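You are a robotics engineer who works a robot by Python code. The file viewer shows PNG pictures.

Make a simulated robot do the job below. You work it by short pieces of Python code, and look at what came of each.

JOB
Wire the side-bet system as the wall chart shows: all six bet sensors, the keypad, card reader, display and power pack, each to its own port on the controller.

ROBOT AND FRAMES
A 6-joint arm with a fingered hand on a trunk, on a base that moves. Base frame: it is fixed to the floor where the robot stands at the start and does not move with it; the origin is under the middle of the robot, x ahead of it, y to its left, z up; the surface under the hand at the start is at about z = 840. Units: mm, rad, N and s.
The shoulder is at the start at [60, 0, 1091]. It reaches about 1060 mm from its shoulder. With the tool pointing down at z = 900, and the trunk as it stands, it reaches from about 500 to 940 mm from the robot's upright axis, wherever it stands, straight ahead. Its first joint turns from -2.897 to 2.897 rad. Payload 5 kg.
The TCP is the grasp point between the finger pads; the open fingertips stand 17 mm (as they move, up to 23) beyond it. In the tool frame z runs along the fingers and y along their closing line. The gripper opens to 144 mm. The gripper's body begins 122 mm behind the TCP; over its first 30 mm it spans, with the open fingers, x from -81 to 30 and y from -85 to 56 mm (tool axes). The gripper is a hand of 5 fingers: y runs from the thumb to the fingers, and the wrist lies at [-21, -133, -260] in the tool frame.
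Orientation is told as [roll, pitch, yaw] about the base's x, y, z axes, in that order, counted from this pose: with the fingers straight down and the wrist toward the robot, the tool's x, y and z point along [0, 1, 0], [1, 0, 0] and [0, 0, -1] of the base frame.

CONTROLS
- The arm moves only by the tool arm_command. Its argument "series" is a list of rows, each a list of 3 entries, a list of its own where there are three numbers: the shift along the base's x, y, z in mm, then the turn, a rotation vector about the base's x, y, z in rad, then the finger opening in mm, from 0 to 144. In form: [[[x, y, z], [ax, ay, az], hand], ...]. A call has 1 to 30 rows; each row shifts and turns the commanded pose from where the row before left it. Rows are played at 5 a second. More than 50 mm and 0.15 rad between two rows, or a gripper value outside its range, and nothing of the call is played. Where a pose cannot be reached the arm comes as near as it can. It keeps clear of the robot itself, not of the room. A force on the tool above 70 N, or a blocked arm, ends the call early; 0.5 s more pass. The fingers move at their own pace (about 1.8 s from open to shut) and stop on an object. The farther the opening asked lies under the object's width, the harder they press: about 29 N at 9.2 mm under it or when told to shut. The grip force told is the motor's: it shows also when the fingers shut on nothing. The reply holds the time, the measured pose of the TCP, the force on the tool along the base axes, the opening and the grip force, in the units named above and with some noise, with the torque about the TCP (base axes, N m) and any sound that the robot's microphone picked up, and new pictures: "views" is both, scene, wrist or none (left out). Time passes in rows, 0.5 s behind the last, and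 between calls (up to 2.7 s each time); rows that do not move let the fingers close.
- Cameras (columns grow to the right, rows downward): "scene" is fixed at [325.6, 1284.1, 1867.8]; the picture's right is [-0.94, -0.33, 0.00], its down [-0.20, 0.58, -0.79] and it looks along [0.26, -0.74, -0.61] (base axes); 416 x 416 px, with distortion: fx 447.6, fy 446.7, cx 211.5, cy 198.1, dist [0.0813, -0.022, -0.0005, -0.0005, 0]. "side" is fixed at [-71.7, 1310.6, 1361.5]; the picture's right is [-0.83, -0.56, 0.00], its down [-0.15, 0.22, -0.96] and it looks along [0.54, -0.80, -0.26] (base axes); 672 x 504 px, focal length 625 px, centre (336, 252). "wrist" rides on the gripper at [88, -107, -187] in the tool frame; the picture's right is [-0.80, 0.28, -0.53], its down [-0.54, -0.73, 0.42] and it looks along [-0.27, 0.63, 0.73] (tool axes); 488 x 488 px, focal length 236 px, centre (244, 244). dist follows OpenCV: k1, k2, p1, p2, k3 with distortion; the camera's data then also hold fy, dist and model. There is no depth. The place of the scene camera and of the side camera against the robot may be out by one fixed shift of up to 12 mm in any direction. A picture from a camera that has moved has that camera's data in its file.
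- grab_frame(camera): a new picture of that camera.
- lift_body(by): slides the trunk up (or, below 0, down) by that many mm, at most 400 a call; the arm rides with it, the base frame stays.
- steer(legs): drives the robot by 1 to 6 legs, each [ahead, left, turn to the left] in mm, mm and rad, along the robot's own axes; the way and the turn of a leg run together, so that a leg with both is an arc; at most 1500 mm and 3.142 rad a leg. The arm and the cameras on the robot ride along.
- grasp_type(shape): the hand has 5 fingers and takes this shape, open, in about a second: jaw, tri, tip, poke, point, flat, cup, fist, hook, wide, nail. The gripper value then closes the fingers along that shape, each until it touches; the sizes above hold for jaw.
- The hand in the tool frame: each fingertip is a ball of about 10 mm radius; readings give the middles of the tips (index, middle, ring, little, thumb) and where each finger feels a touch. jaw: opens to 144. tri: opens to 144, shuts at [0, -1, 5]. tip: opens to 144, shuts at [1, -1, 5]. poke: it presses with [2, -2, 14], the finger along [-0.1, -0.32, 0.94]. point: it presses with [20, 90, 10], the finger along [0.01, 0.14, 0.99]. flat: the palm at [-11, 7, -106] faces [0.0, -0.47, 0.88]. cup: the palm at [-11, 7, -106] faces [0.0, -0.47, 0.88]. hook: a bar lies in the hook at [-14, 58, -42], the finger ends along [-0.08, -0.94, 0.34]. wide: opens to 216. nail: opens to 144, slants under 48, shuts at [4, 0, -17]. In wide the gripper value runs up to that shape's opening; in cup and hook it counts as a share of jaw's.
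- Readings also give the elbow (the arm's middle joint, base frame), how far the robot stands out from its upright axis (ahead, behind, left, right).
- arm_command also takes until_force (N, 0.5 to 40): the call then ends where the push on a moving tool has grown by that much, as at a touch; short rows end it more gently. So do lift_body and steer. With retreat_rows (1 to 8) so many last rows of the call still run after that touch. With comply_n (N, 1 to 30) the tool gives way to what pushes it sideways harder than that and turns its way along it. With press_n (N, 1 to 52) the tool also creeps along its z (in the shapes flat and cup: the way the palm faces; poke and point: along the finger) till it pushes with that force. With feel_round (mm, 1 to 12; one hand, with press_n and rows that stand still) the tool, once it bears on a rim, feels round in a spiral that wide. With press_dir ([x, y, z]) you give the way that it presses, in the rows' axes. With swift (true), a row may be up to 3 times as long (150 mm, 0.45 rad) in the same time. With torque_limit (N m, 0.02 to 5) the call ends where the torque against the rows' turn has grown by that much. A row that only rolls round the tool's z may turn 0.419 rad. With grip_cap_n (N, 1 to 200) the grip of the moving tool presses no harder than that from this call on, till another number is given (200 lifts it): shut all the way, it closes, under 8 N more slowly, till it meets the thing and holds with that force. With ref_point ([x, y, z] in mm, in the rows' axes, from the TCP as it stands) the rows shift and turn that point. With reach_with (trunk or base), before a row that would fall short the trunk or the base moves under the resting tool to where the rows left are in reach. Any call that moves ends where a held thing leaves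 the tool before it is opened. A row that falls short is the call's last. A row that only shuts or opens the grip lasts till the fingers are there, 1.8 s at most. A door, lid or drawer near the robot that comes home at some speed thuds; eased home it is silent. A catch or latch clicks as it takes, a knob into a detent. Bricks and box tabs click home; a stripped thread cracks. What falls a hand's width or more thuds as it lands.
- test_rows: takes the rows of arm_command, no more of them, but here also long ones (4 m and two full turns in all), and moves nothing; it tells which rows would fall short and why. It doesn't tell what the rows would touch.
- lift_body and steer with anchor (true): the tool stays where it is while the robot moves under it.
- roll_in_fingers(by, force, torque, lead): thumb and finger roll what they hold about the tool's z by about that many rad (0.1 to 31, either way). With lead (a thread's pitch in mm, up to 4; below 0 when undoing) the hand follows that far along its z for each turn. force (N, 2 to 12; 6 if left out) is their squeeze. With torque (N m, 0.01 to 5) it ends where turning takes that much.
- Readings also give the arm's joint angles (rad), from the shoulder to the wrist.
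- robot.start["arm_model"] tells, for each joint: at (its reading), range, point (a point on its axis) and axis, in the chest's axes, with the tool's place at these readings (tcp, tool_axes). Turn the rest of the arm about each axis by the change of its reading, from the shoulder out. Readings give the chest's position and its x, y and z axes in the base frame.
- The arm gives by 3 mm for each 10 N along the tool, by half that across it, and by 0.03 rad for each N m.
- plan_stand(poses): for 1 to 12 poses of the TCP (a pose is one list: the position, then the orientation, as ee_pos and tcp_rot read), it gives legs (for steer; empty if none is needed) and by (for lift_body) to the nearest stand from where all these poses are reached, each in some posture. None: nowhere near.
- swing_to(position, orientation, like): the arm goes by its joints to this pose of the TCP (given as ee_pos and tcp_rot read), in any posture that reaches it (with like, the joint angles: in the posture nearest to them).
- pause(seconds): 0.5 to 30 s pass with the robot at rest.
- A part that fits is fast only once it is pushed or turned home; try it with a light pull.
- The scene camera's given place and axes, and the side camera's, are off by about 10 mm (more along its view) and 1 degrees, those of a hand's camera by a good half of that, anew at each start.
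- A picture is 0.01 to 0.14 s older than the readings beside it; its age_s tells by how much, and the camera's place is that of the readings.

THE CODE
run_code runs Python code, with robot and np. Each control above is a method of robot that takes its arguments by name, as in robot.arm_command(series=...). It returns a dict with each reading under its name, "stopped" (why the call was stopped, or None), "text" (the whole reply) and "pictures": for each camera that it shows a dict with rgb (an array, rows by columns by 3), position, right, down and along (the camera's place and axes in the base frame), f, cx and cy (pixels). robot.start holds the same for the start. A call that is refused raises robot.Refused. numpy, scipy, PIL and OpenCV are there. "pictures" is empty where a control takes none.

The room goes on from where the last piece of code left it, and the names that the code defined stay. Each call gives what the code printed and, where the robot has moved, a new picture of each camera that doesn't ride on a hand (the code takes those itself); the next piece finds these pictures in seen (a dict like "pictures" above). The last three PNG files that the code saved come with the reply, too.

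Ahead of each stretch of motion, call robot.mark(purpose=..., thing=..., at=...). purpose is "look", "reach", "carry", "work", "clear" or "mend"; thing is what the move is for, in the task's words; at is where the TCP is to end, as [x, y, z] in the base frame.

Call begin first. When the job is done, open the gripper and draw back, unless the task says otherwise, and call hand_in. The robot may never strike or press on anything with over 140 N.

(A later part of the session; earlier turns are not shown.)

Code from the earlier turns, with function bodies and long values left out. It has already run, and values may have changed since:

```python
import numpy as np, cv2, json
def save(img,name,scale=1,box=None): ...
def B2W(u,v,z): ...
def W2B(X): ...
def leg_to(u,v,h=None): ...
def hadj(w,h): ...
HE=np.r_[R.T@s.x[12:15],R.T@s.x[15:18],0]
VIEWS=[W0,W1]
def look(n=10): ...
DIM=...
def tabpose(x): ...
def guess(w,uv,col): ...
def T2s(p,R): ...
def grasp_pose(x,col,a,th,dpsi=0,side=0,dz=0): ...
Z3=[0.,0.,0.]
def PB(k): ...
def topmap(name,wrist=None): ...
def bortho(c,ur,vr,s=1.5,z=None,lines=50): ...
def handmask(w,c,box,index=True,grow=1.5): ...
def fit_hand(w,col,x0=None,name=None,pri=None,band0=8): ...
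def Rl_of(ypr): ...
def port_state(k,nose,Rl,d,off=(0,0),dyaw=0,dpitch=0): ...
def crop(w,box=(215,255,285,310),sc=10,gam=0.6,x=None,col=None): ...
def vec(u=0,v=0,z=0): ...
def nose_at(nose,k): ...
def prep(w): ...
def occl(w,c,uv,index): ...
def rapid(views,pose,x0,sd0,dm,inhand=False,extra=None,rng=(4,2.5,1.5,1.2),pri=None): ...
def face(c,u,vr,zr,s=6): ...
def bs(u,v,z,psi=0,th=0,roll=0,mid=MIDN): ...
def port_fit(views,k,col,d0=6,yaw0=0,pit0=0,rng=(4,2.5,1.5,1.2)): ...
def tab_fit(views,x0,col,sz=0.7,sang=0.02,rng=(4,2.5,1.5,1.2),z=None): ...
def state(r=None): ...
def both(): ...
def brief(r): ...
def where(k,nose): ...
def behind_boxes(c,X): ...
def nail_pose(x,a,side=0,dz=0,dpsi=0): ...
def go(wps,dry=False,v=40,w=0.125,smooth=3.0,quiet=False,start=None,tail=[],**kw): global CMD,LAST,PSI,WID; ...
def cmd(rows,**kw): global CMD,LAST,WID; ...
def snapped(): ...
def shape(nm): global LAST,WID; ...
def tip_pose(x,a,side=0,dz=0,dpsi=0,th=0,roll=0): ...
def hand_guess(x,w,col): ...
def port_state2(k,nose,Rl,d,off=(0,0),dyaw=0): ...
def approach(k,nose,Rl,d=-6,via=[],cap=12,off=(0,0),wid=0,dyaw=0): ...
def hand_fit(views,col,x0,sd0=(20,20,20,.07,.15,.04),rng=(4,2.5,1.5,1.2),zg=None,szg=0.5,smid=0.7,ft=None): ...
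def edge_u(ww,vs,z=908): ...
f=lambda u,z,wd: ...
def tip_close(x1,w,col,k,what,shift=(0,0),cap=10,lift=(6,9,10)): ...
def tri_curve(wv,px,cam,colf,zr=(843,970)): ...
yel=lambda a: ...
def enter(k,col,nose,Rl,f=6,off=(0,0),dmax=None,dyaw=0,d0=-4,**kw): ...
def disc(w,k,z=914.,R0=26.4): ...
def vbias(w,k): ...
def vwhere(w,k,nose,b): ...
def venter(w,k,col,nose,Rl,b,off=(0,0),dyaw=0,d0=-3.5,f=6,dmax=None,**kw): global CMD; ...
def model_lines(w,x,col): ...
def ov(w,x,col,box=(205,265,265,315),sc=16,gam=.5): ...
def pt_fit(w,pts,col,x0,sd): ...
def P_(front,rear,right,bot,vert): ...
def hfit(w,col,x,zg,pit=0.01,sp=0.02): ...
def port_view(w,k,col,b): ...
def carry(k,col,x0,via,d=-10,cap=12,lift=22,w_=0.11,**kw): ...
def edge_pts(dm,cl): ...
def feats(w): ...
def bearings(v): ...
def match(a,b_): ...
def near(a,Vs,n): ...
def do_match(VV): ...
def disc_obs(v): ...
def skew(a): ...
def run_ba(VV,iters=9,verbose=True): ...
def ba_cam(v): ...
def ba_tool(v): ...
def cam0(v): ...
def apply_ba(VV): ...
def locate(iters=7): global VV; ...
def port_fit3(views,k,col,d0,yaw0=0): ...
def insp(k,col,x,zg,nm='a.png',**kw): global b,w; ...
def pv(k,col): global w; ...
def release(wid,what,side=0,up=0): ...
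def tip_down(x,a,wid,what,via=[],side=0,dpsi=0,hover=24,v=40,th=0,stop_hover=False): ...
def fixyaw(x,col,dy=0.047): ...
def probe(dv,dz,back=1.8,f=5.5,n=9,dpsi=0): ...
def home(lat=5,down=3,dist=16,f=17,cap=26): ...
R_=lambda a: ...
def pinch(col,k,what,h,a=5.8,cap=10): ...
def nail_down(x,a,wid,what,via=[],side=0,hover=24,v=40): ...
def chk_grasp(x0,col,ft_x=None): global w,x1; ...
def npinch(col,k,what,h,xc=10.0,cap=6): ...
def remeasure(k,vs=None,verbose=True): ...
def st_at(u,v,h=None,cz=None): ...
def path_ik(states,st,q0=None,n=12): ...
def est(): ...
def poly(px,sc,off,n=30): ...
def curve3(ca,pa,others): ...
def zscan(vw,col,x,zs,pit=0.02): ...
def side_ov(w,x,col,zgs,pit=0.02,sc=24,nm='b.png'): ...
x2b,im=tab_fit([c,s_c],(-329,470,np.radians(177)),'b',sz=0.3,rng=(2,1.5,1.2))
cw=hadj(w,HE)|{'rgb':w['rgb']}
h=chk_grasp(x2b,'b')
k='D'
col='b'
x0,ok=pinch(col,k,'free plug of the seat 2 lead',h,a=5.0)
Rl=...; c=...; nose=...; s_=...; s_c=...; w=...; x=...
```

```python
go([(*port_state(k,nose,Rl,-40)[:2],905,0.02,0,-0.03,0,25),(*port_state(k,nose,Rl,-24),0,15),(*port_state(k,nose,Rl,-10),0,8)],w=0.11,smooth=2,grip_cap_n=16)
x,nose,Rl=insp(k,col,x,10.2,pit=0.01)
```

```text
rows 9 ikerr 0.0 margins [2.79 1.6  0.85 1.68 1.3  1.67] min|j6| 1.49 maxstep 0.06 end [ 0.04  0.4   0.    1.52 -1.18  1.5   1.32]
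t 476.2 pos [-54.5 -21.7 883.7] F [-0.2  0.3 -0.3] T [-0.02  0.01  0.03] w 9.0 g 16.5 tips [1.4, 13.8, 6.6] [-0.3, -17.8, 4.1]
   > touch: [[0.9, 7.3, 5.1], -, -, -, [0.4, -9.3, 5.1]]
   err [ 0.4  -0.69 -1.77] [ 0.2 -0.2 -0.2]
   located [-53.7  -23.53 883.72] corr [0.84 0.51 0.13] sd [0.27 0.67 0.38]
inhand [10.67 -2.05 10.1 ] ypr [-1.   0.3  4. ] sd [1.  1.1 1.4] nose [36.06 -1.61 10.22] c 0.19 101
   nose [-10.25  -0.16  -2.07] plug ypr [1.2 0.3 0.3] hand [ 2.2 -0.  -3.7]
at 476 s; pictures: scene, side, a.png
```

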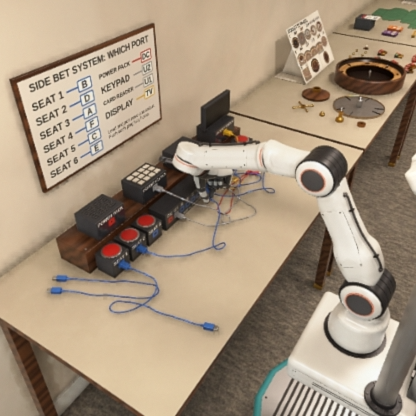

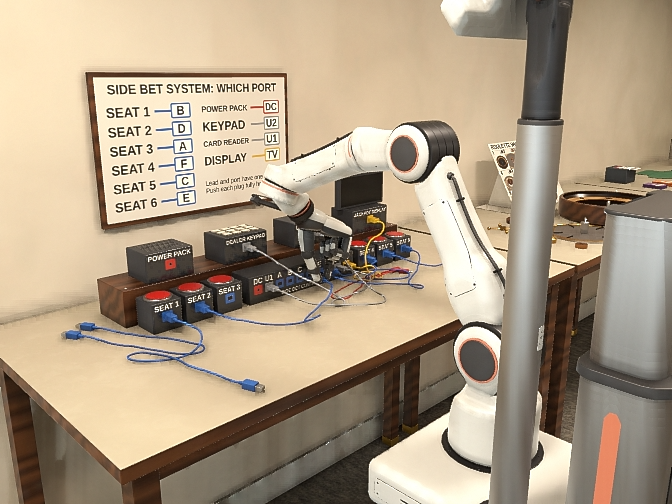

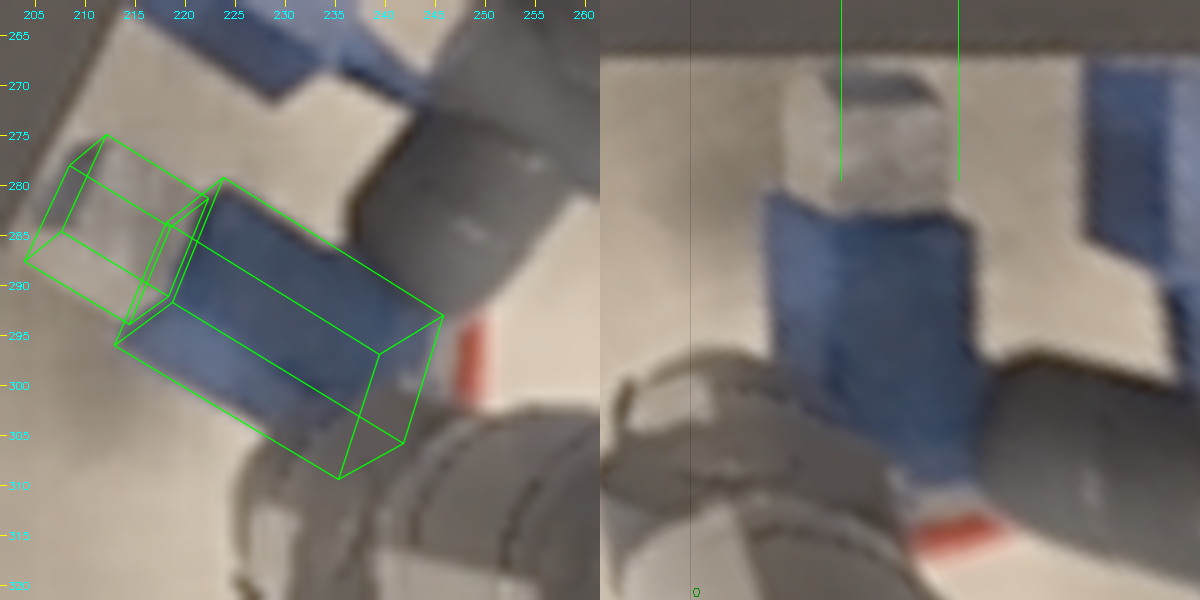

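```python
x,nose,Rl=fixyaw(x,col,0.022)
venter(w,k,col,nose,Rl,(0,0),off=(0.4,0.3),d0=-4.5,f=6.5,grip_cap_n=16)
x,nose,Rl=insp(k,col,x,10.2,pit=0.01)
```

```text
t 478.6 pos [-41.4 -20.  885.8] F [-2.1  0.9  0. ] T [-0.03  0.03 -0.03] w 8.9 g 15.9 tips [1.4, 13.8, 6.6] [-0.3, -17.8, 4.1]
   > touch: [[1.2, 7.7, 6.1], -, -, -, [-0.4, -8.6, 4.7]]
   > stopped in row 9: the force on the tool changed by as much as was asked; the commanded pose now lies on the row's line, as far along as the tool got
   located [-40.89 -20.93 885.97] corr [-0.15  0.34  0.54] sd [0.18 0.52 0.29]
inhand [10.23 -1.96 10.21] ypr [-0.5  0.4  3.2] sd [1.8 1.1 1.6] nose [35.62 -1.72 10.39] c 0.1 46
   nose [2.26 0.89 0.27] plug ypr [-0.9 -0.  -0.6] hand [-0.4  0.4 -3.8]
at 479 s; pictures: scene, side, a.png
```

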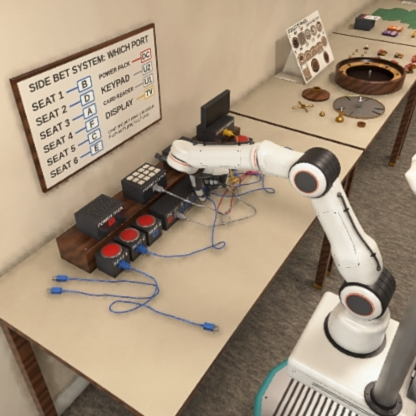

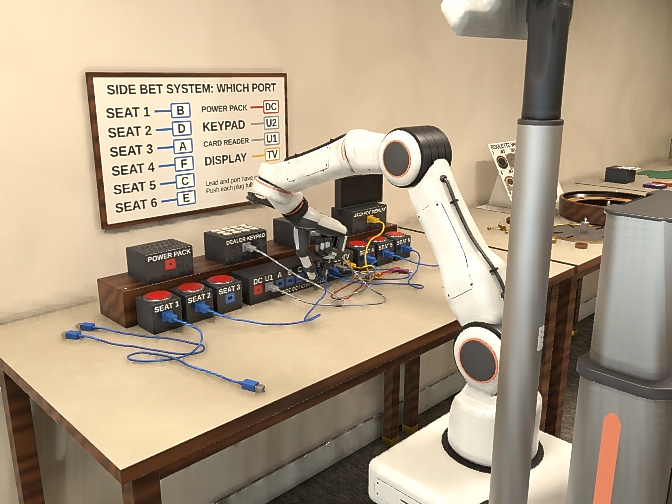

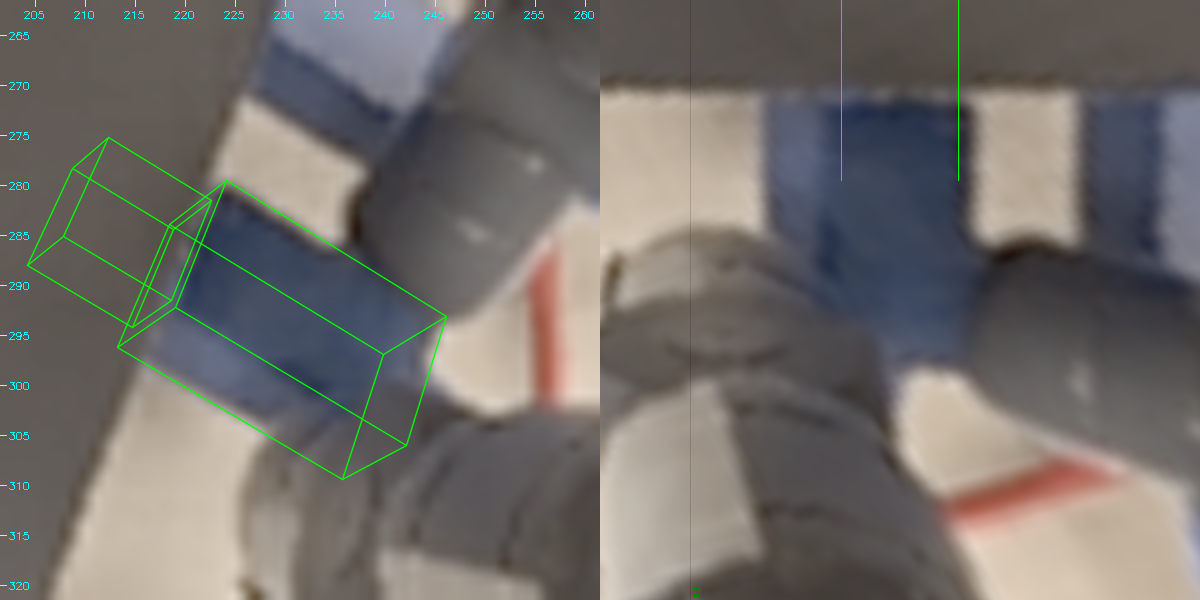

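```python
cmd([[vec(-1.0,1.5,0.6),Z3,0.],[vec(0,2.1,0.9),Z3,0.]]+[[vec(1.4,0,0),Z3,0.]]*7,until_force=9,grip_cap_n=24)
pv(k,col)
```

```text
t 480.9 pos [-37.8 -17.  886.3] F [-0.6 -3.1  1.6] T [-0.02  0.06 -0.11] w 8.8 g 24.3 tips [1.4, 13.8, 6.6] [1.0, -16.0, 3.9]
   > touch: [[2.3, 7.6, 6.6], -, -, -, [-0.4, -8.4, 4.4]]
   > stopped in row 9: the force on the tool changed by as much as was asked; the commanded pose now lies on the row's line, as far along as the tool got
   located [-37.21 -17.93 886.47] corr [ 0.38 -0.39  0.33] sd [0.18 0.35 0.24]
at 481 s; pictures: scene, side, a.png
```

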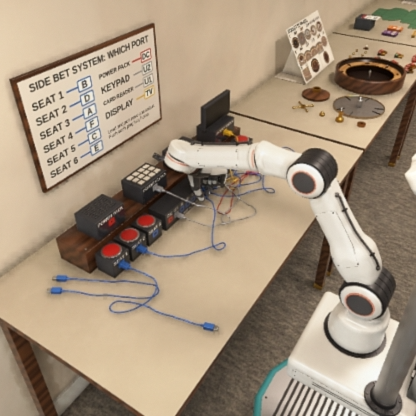

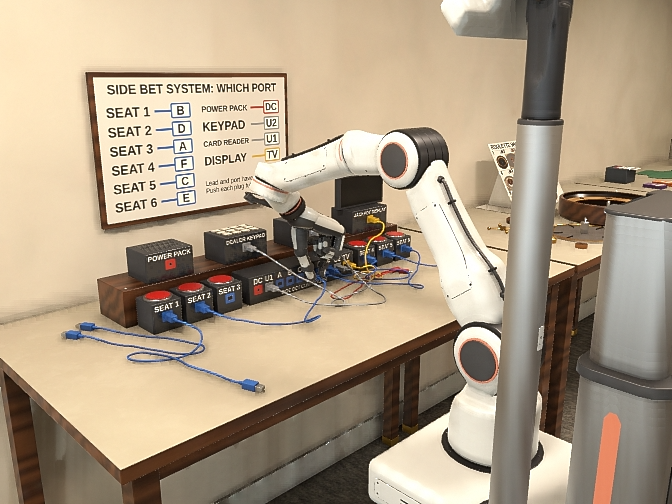

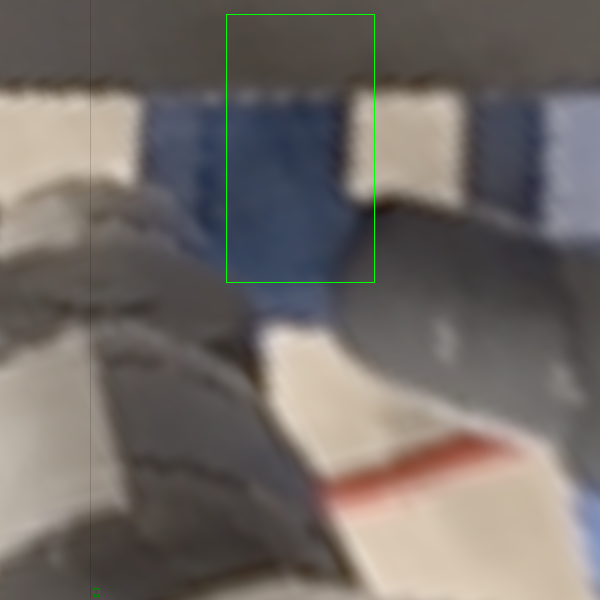

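```python
cmd([[vec(0.4,-0.3,-0.5),Z3,0.],[vec(1.2,-0.2,-0.4),Z3,0.],[vec(1.5,0,-0.2),Z3,0.]]+[[vec(1.5,0.1,-0.1),Z3,0.]]*10,until_force=19,grip_cap_n=26)
print(snapped()); pv(k,col)
```

```text
t 483.9 pos [-29.7 -17.7 884.8] F [-6.9 -3.9  0.9] T [-0.05  0.02 -0.06] w 9.3 g 25.9 tips [1.0, 15.6, 5.4] [-2.5, -14.8, 2.7]
   > touch: [[0.5, 9.3, 6.1], -, -, -, [-1.8, -7.3, 4.0]]
   > heard: snap
   > stopped in row 13: the force on the tool changed by as much as was asked; the commanded pose now lies on the row's line, as far along as the tool got
True
   located [-28.99 -19.09 885.45] corr [-0.2   0.22  1.13] sd [0.18 0.33 0.23]
at 484 s; pictures: scene, side, a.png
```

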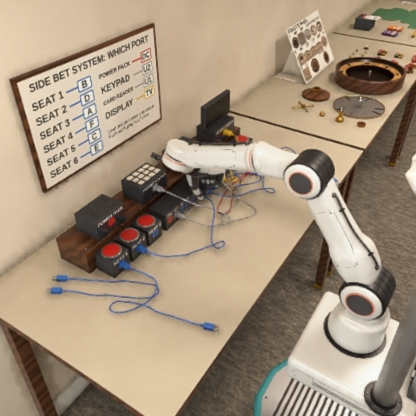

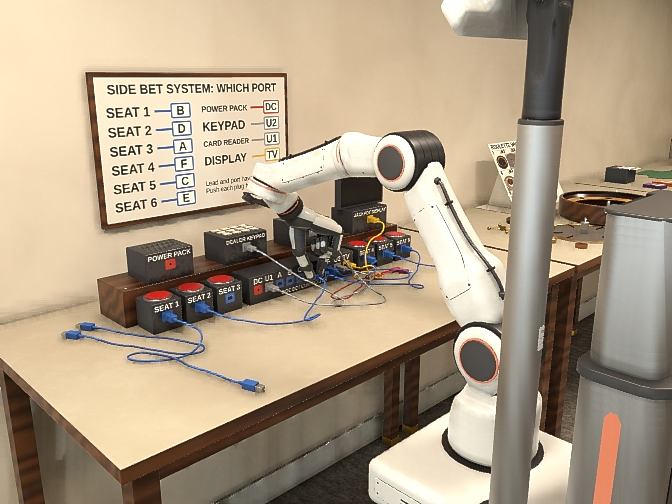

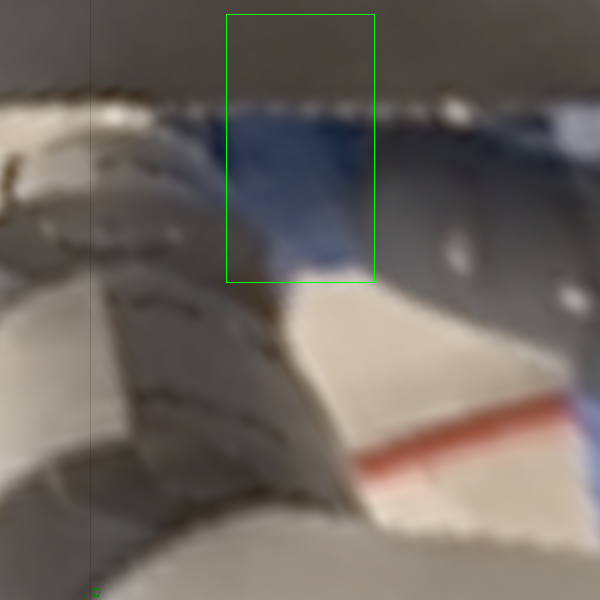

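```python
release(18,'plug in D',side=0.6,up=0.6)
s_=both()
go([(s_[0]-8,s_[1],s_[2]+20,0,0,-0.02,18,8),(-85,-15,950,0.1,0,0,24,25),(-190,-70,1000,0.9,0,0,26,35)],smooth=2)
robot.mark(purpose='reach',thing='free plug of the seat 5 lead',at=[float(q) for q in B2W(-362,-403,858)])
lg=leg_to(-735,-80); LAST=robot.steer(legs=[lg]); CMD=None; brief(LAST); print(W2B(np.r_[LAST['robot x, y, heading'][:2],0]),LAST['robot x, y, heading'],LAST['joint angles'])
w=look(); locate(); save(w['rgb'],'a.png',2)
c,s_c=topmap(''); save(bortho(c,(-430,20),(-620,-60),s=2),'b.png')
for kk,cc in(('D','b'),('E','b'),('F','b'),('U2','g'),('TV','y'),('CR','g')):
    try: port_fit([w],kk,cc,d0=DIM[cc][3]-1.5,rng=(2,1.5,1.2))
    except Exception as e: print(kk,e)
```

```text
t 485.2 pos [-30.1 -14.7 887.3] F [-0.9 -0.1 -1.9] T [ 0.    0.   -0.01] w 18.8 g 0.0 tips [1.0, 20.2, 5.6] [-3.0, -18.1, 3.2]
   > touch: [[2.2, 21.4, 5.9], -, -, -, -]
rows 14 ikerr 0.0 margins [2.45 1.26 0.64 1.66 1.27 1.7 ] min|j6| 0.93 maxstep 0.21 end [ 0.41 -0.2   0.    1.93 -0.47  0.93  0.12]
t 488.9 pos [-189.6  -68.8  998.2] F [ 0.2  0.1 -1.3] T [-0.02  0.03 -0.03] w 24.3 g 0.1 tips [-0.8, 22.1, 6.4] [0.2, -24.0, 4.3]
   err [ 0.75  0.15 -1.57] [-0.2 -0.1 -0.3]
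t 490.7 pos [-207.7 -291.8  998.6] F [ 0.1 -0.3 -0.6] T [-0.04  0.02  0.  ] w 24.3 g 0.2 tips [-0.8, 22.1, 6.4] [0.2, -24.0, 4.3]
[-731.43  -76.78    0.  ] [107.5, 176.4, -0.213] [0.403, -0.201, 0.0, 1.934, -0.478, 0.927, 0.143]
   located [-206.51 -292.47  998.77] corr [-0.25  1.26  0.08] sd [0.46 0.27 0.43]
D gap 1.5 off [0. 0.] ypr [0. 0. 0.] sd [10.   1.2  0.6] [11.5  4.6  2.3] c 0.0 0
E gap 1.5 off [0. 0.] ypr [0. 0. 0.] sd [10.   1.2  0.6] [11.5  4.6  2.3] c 0.0 0
F gap 1.5 off [0. 0.] ypr [0. 0. 0.] sd [10.   1.2  0.6] [11.5  4.6  2.3] c 0.0 0
U2 gap 0.71 off [0.53 0.15] ypr [ 3.8 -1.8 -2.3] sd [0.56 0.21 0.6 ] [0.7 1.8 1.7] c 0.17 63
TV gap 0.72 off [0.49 0.01] ypr [1.4 1.5 1.9] sd [0.86 0.36 0.6 ] [0.9 2.6 1.8] c 0.13 52
CR gap 1.31 off [-0.28 -0.01] ypr [-0.2  0.2 -1.5] sd [2.69 0.37 0.6 ] [1.4 4.4 2. ] c 0.1 30
at 491 s; pictures: scene, side, a.png, b.png
```

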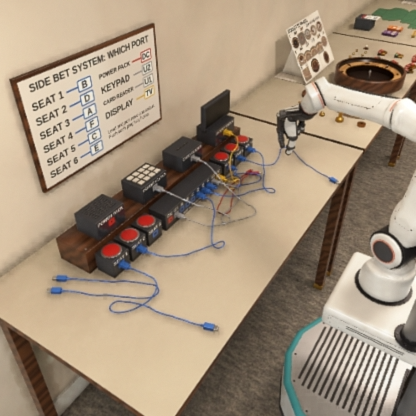

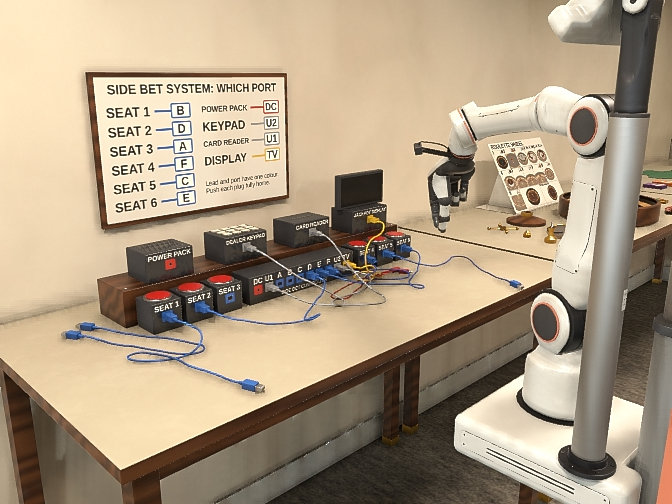

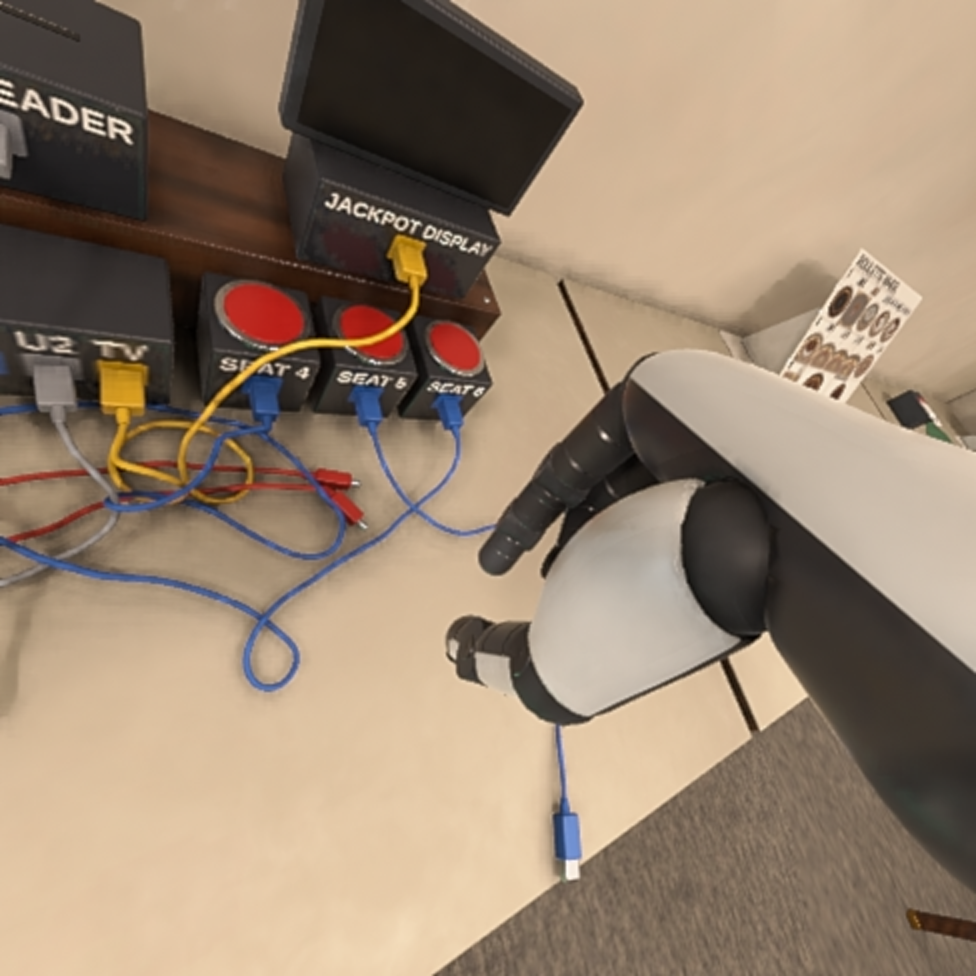

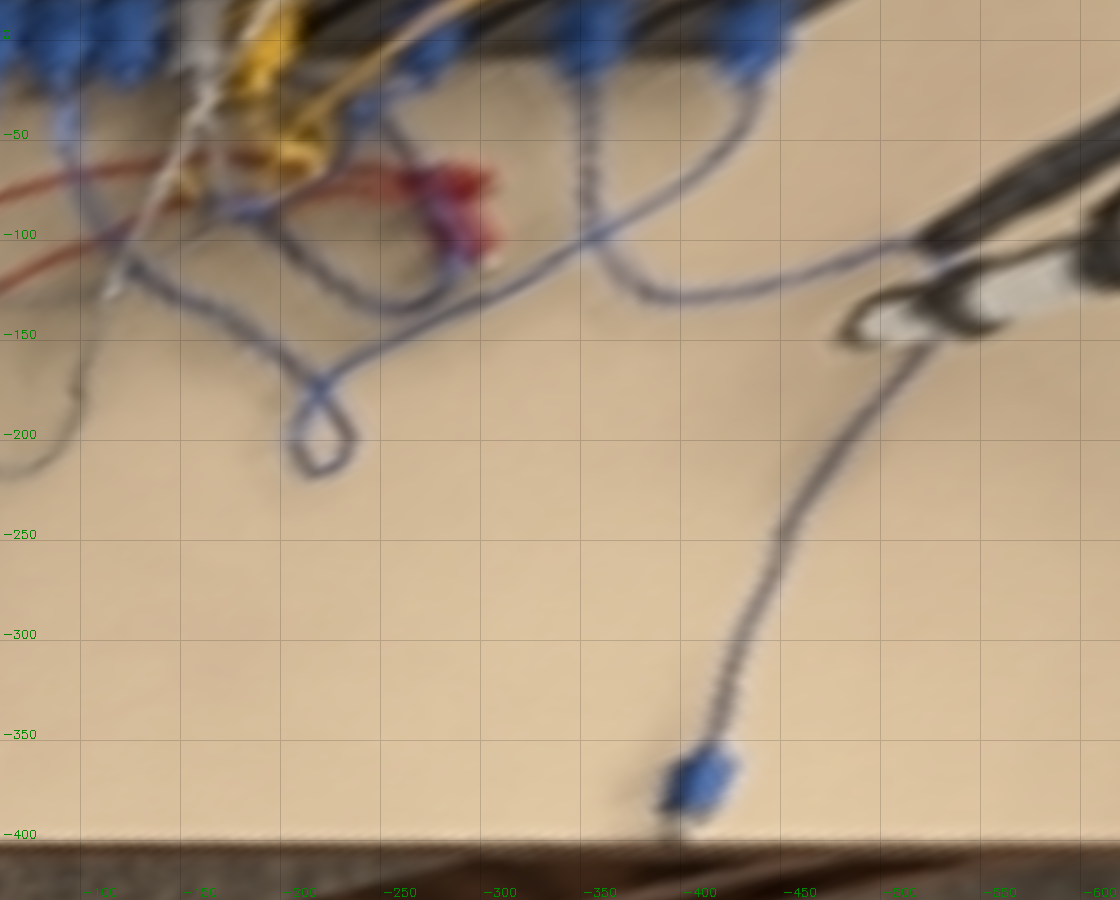

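```python
g0=guess(w,(283.5,418),'b'); print(g0)
x6b,im=tab_fit([w],(g0[0],g0[1],np.radians(158)),'b',sz=0.3)
x6c,im2=tab_fit([c,s_c],(g0[0],g0[1],np.radians(158)),'b',sz=0.3,rng=(2,1.5,1.2))
save(np.hstack([im,im2]),'a.png'); save(crop(w,(262,395,306,445),14,.9),'b.png')
```

```text
[-372.15 -405.74  849.2 ]
b table [-371.37 -406.08  848.07] psi 162.0 p/r [0.8 0.4] sd [0.19 0.27 0.3 ] c 0.15 140
b table [-373.13 -403.52  847.94] psi 162.6 p/r [0.4 0.6] sd [0.45 0.66 0.26] c 0.13 243
at 491 s; pictures: a.png, b.png
```

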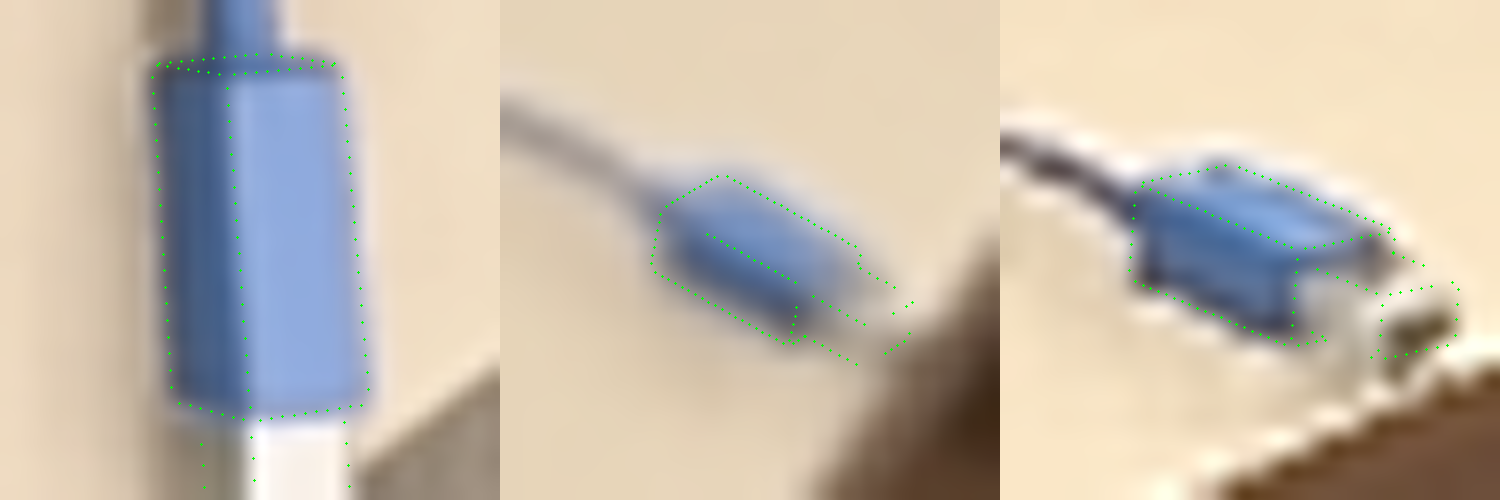

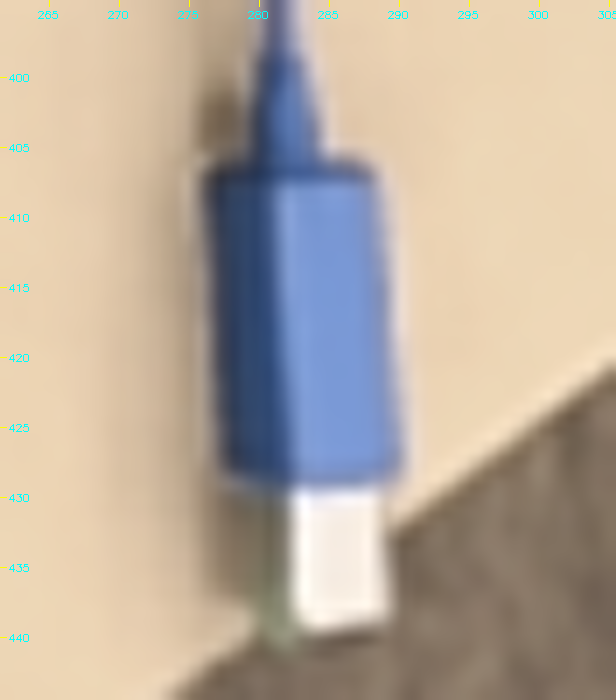

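```python
x6b[:2]=[-371.9,-405.4]
t=tip_pose(x6b,5.3,0,3.0,0,0,-0.027); print(t)
for bu,bv in[(-731,-77),(-731,-130),(-720,-150)]:
    o,mar,m6,em=path_ik([est(),[*t[:2],890,*t[3:]],t,[-290,-350,990,2.0,0,0],[-230,-100,1000,0.5,0,0],[-60,12,885,0,0,0],[-28,14,885,0,0,0],[-28,47,885,0,0,0]],st_at(bu,bv))
    print(bu,bv,'mar',mar,'j6',round(m6,2),'e',round(em,1),o[2],o[-2],o[-1])
```

```text
[-363.83 -407.75  859.01    2.83    0.     -0.03]
-731 -77 mar [ 1.83  1.03  0.43  1.58  0.79 -0.05] j6 0.86 e 0.0 [ 1.03  0.35  0.    1.65 -0.16  1.98 -3.04] [-0.35  0.66  0.    1.11 -1.25  1.97  1.32] [-0.39  0.7   0.    1.04 -1.28  2.04  1.3 ]
-731 -130 mar [1.88 0.99 0.4  1.52 0.68 0.02] j6 0.85 e 0.0 [ 0.98  0.23  0.    1.81 -0.09  1.89 -2.97] [-0.42  0.74  0.    0.99 -1.3   2.09  1.29] [-0.46  0.79  0.    0.89 -1.34  2.18  1.25]
-720 -150 mar [1.89 0.95 0.37 1.51 0.65 0.03] j6 0.86 e 0.0 [ 0.97  0.18  0.    1.88 -0.08  1.87 -2.96] [-0.45  0.73  0.    1.   -1.3   2.12  1.3 ] [-0.5   0.79  0.    0.89 -1.35  2.21  1.26]
at 491 s; pictures: none, as the robot has not moved
```

```python
lg=leg_to(-725,-180); LAST=robot.steer(legs=[lg]); CMD=None; brief(LAST); print(W2B(np.r_[LAST['robot x, y, heading'][:2],0]),LAST['robot x, y, heading'])
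w=look(); locate()
t=tip_down(x6b,5.3,26,'free plug of the seat 5 lead',via=[(-330,-410,925,2.4,0,0,26,35)],hover=24,v=25)
h=chk_grasp(x6b,'b')
```

```text
t 492.1 pos [-200.2 -393.7  997.7] F [-0.3 -0.6  0. ] T [0.02 0.   0.03] w 24.3 g 0.1 tips [-0.8, 22.1, 6.4] [0.2, -24.0, 4.3]
[-726.98 -181.28    0.  ] [89.9, 73.3, -0.207]
   located [-199.78 -394.    998.65] corr [ 0.34 -0.22 -0.31] sd [0.34 0.22 0.35]
rows 20 ikerr 0.0 margins [1.93 1.22 0.53 2.43 0.99 0.09] min|j6| 0.86 maxstep 0.27 end [ 0.92  0.13  0.    1.94 -0.04  1.83 -2.91]
t 496.4 pos [-364.8 -407.9  859.8] F [ 0.1 -0.8  0.1] T [-0.01  0.02  0.  ] w 24.3 g 0.2 tips [-0.8, 22.1, 6.4] [0.2, -24.0, 4.3]
   err [-0.08 -0.52  0.48] [ 0.2 -0.  -0.3]
b table [-370.77 -407.52  848.11] psi 163.1 p/r [-0.4  0. ] sd [0.24 0.19 0.29] c 0.28 105
  in tool [ 6.87 -2.59 11.6 ] [ 1.  -0.4  1.9] a 6.2 [-0.8, 22.1, 6.4] [0.2, -24.0, 4.3]
at 496 s; pictures: scene, side, a.png
```

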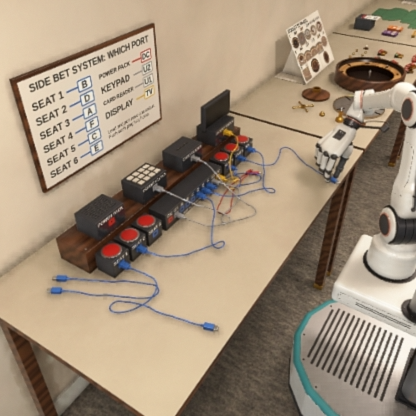

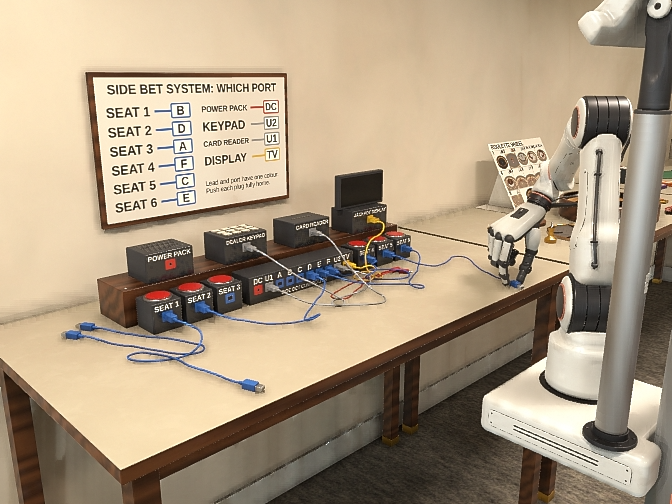

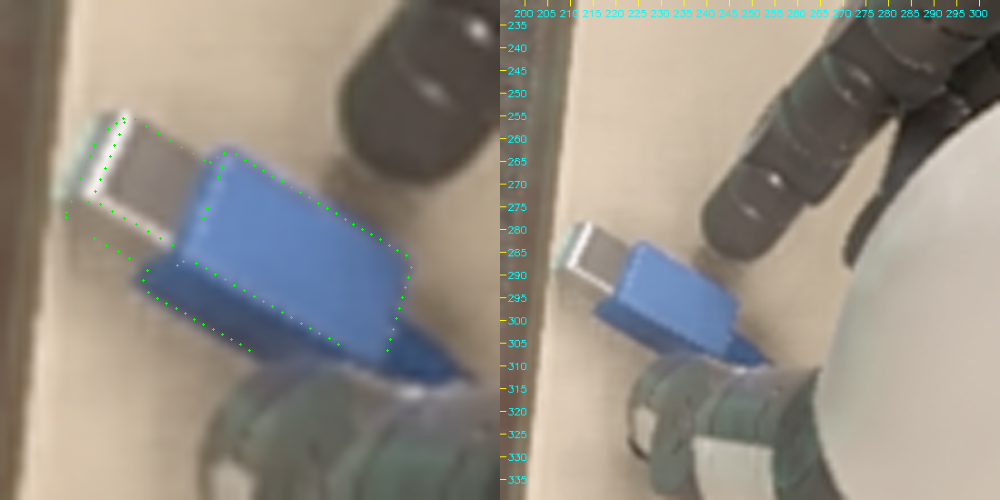

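```python
vw=[v for v in VIEWS if abs(v['r']['time']-490.7)<0.3][0]
save(crop(vw,(0,175,200,305),7,.8),'a.png')
v2=[v for v in VIEWS if abs(v['r']['time']-474.1)<0.3][0]; save(crop(v2,(140,150,270,330),6,.8),'b.png')
v3=[v for v in VIEWS if abs(v['r']['time']-369.7)<0.3][0]; save(crop(v3,(165,165,255,270),10,.8),'c.png')
```

```text
at 496 s; pictures: a.png, b.png, c.png
```

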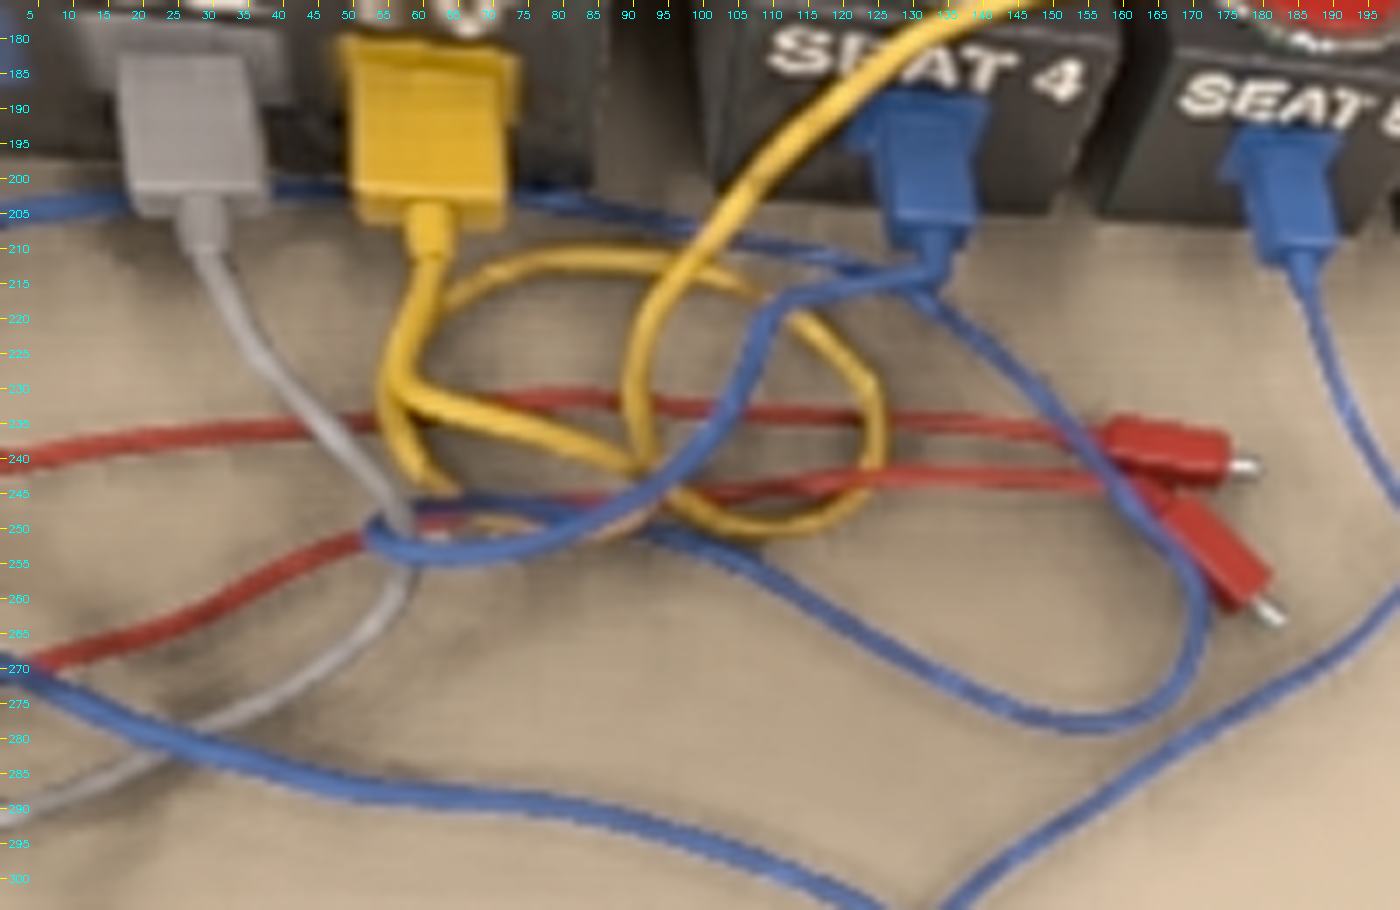

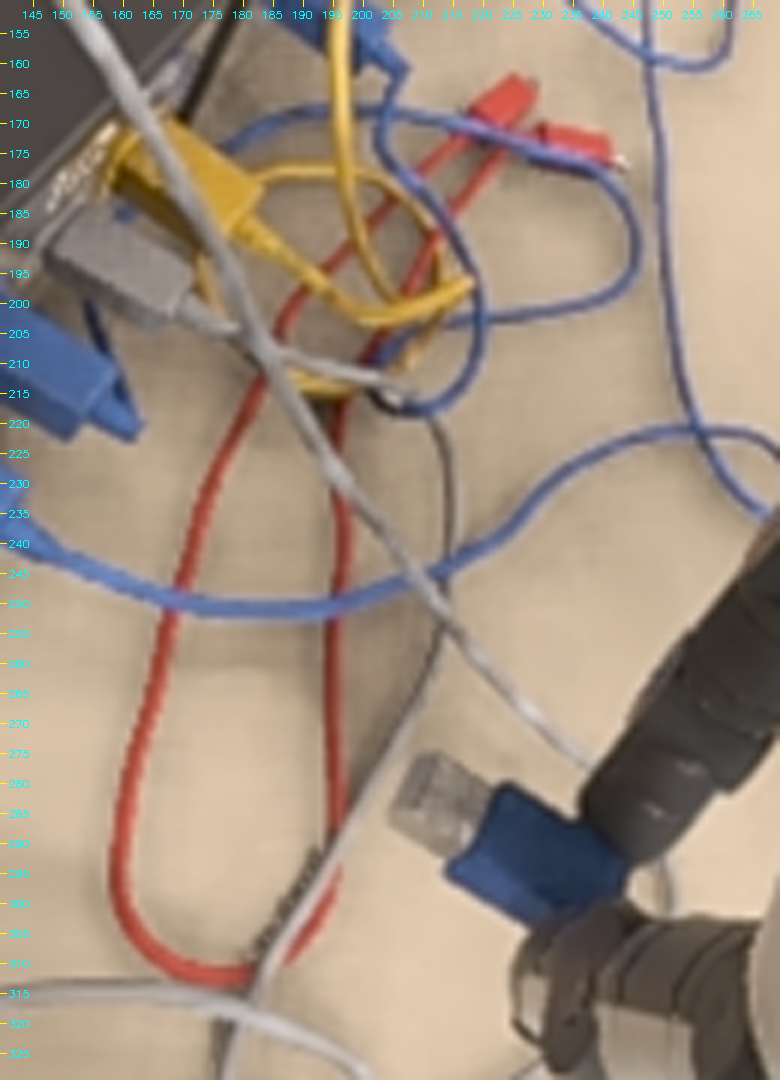

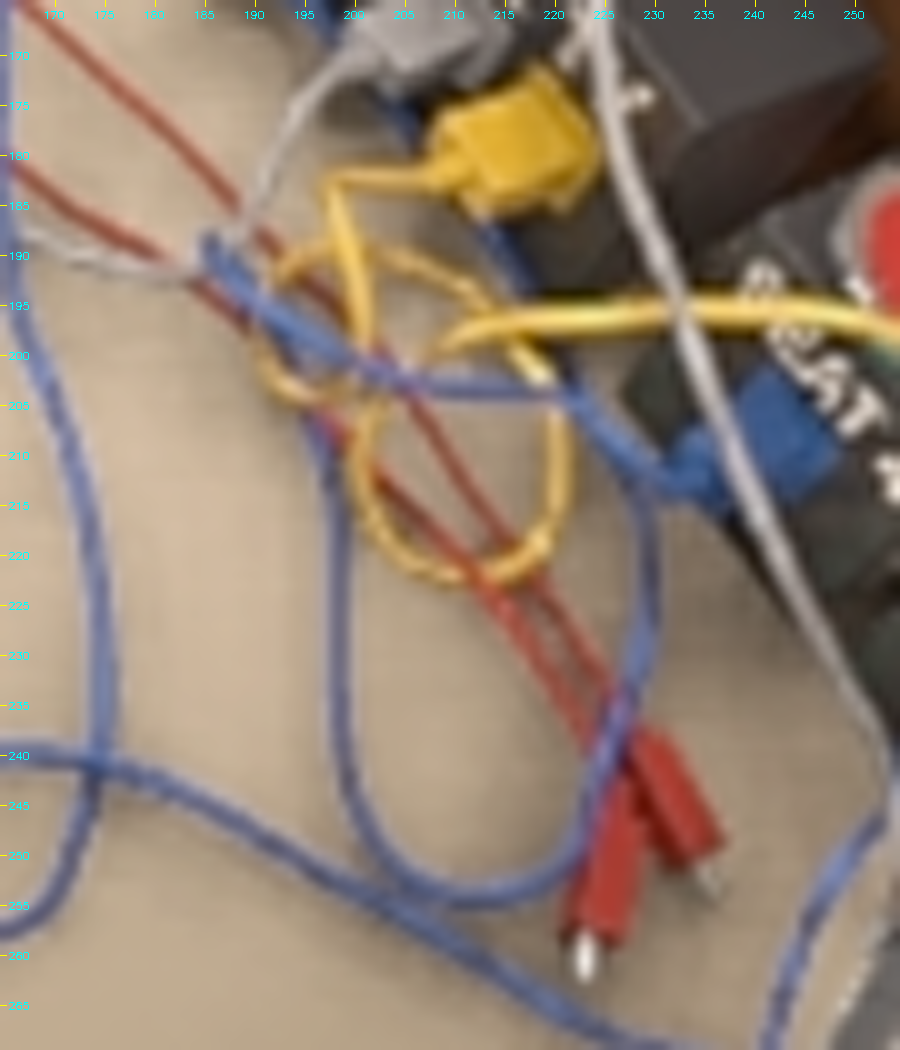

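```python
k='C'; col='b'
x0,ok=pinch(col,k,'free plug of the seat 5 lead',h,a=5.5); print(ok,x0)
x0[:2]=[x0[0]+1.2,-2.4]
if ok:
    s_=est()
    go([(*s_[:2],s_[2]+22,*s_[3:],0,10),(-335,-340,935,2.2,0,0,0,30),(-310,-170,960,1.3,0,0,0,35),(-250,-10,960,0.35,0,0,0,35),(-140,5,945,0,0,0,0,30)],w=0.12,smooth=2,grip_cap_n=16)
    w=look(); locate(); x,nose,Rl,im=hfit(w,col,x0,10.2,pit=0.01); save(w['rgb'],'a.png',2)
    c,s_c=topmap(''); save(s_c['rgb'],'c.png',5,(230,220,470,360))
```

```text
t 498.3 pos [-362.9 -410.2  858.8] F [-0.3 -0.8  1.8] T [-0.09  0.04 -0.02] w 7.3 g 9.9 tips [0.9, 11.6, 6.4] [0.2, -20.0, 3.5]
   > mean force: [-0.64, -0.4, 3.31]
   > touch: [[1.0, 5.1, 6.5], -, -, -, [0.3, -14.0, 7.9]]
True [ 8.4  -2.2  10.    0.    0.01  0.06]
rows 29 ikerr 0.0 margins [1.94 0.79 0.18 1.55 0.67 0.09] min|j6| 0.93 maxstep 0.41 end [-0.56  0.44  0.    1.29 -1.31  2.19  1.36]
t 501.0 pos [-329.  -298.8  938.9] F [-0.5 -0.  -0.1] T [ 0.01 -0.04 -0.01] w 7.3 g 16.3 tips [3.3, 12.3, 6.0] [0.8, -18.6, 3.7]
   > touch: [[1.9, 5.8, 6.2], -, -, -, [0.7, -10.2, 5.4]]
   > out of reach, approached as far as the arm can: row 11 (row 11: the arm would meet the robot's body; short by 15.0 mm and 0.07 rad)
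   err [-189.04 -304.71   -5.76] [113.5  -0.1  -0.1]
   located [-329.42 -299.18  939.81] corr [0.14 0.36 0.64] sd [0.44 0.47 0.34]
inhand [10.84 -3.57 10.1 ] ypr [1.9 0.  3.5] sd [0.8 1.  1.4] nose [36.23 -4.4  10.11] c 0.17 98
at 501 s; pictures: scene, side, a.png, c.png
```

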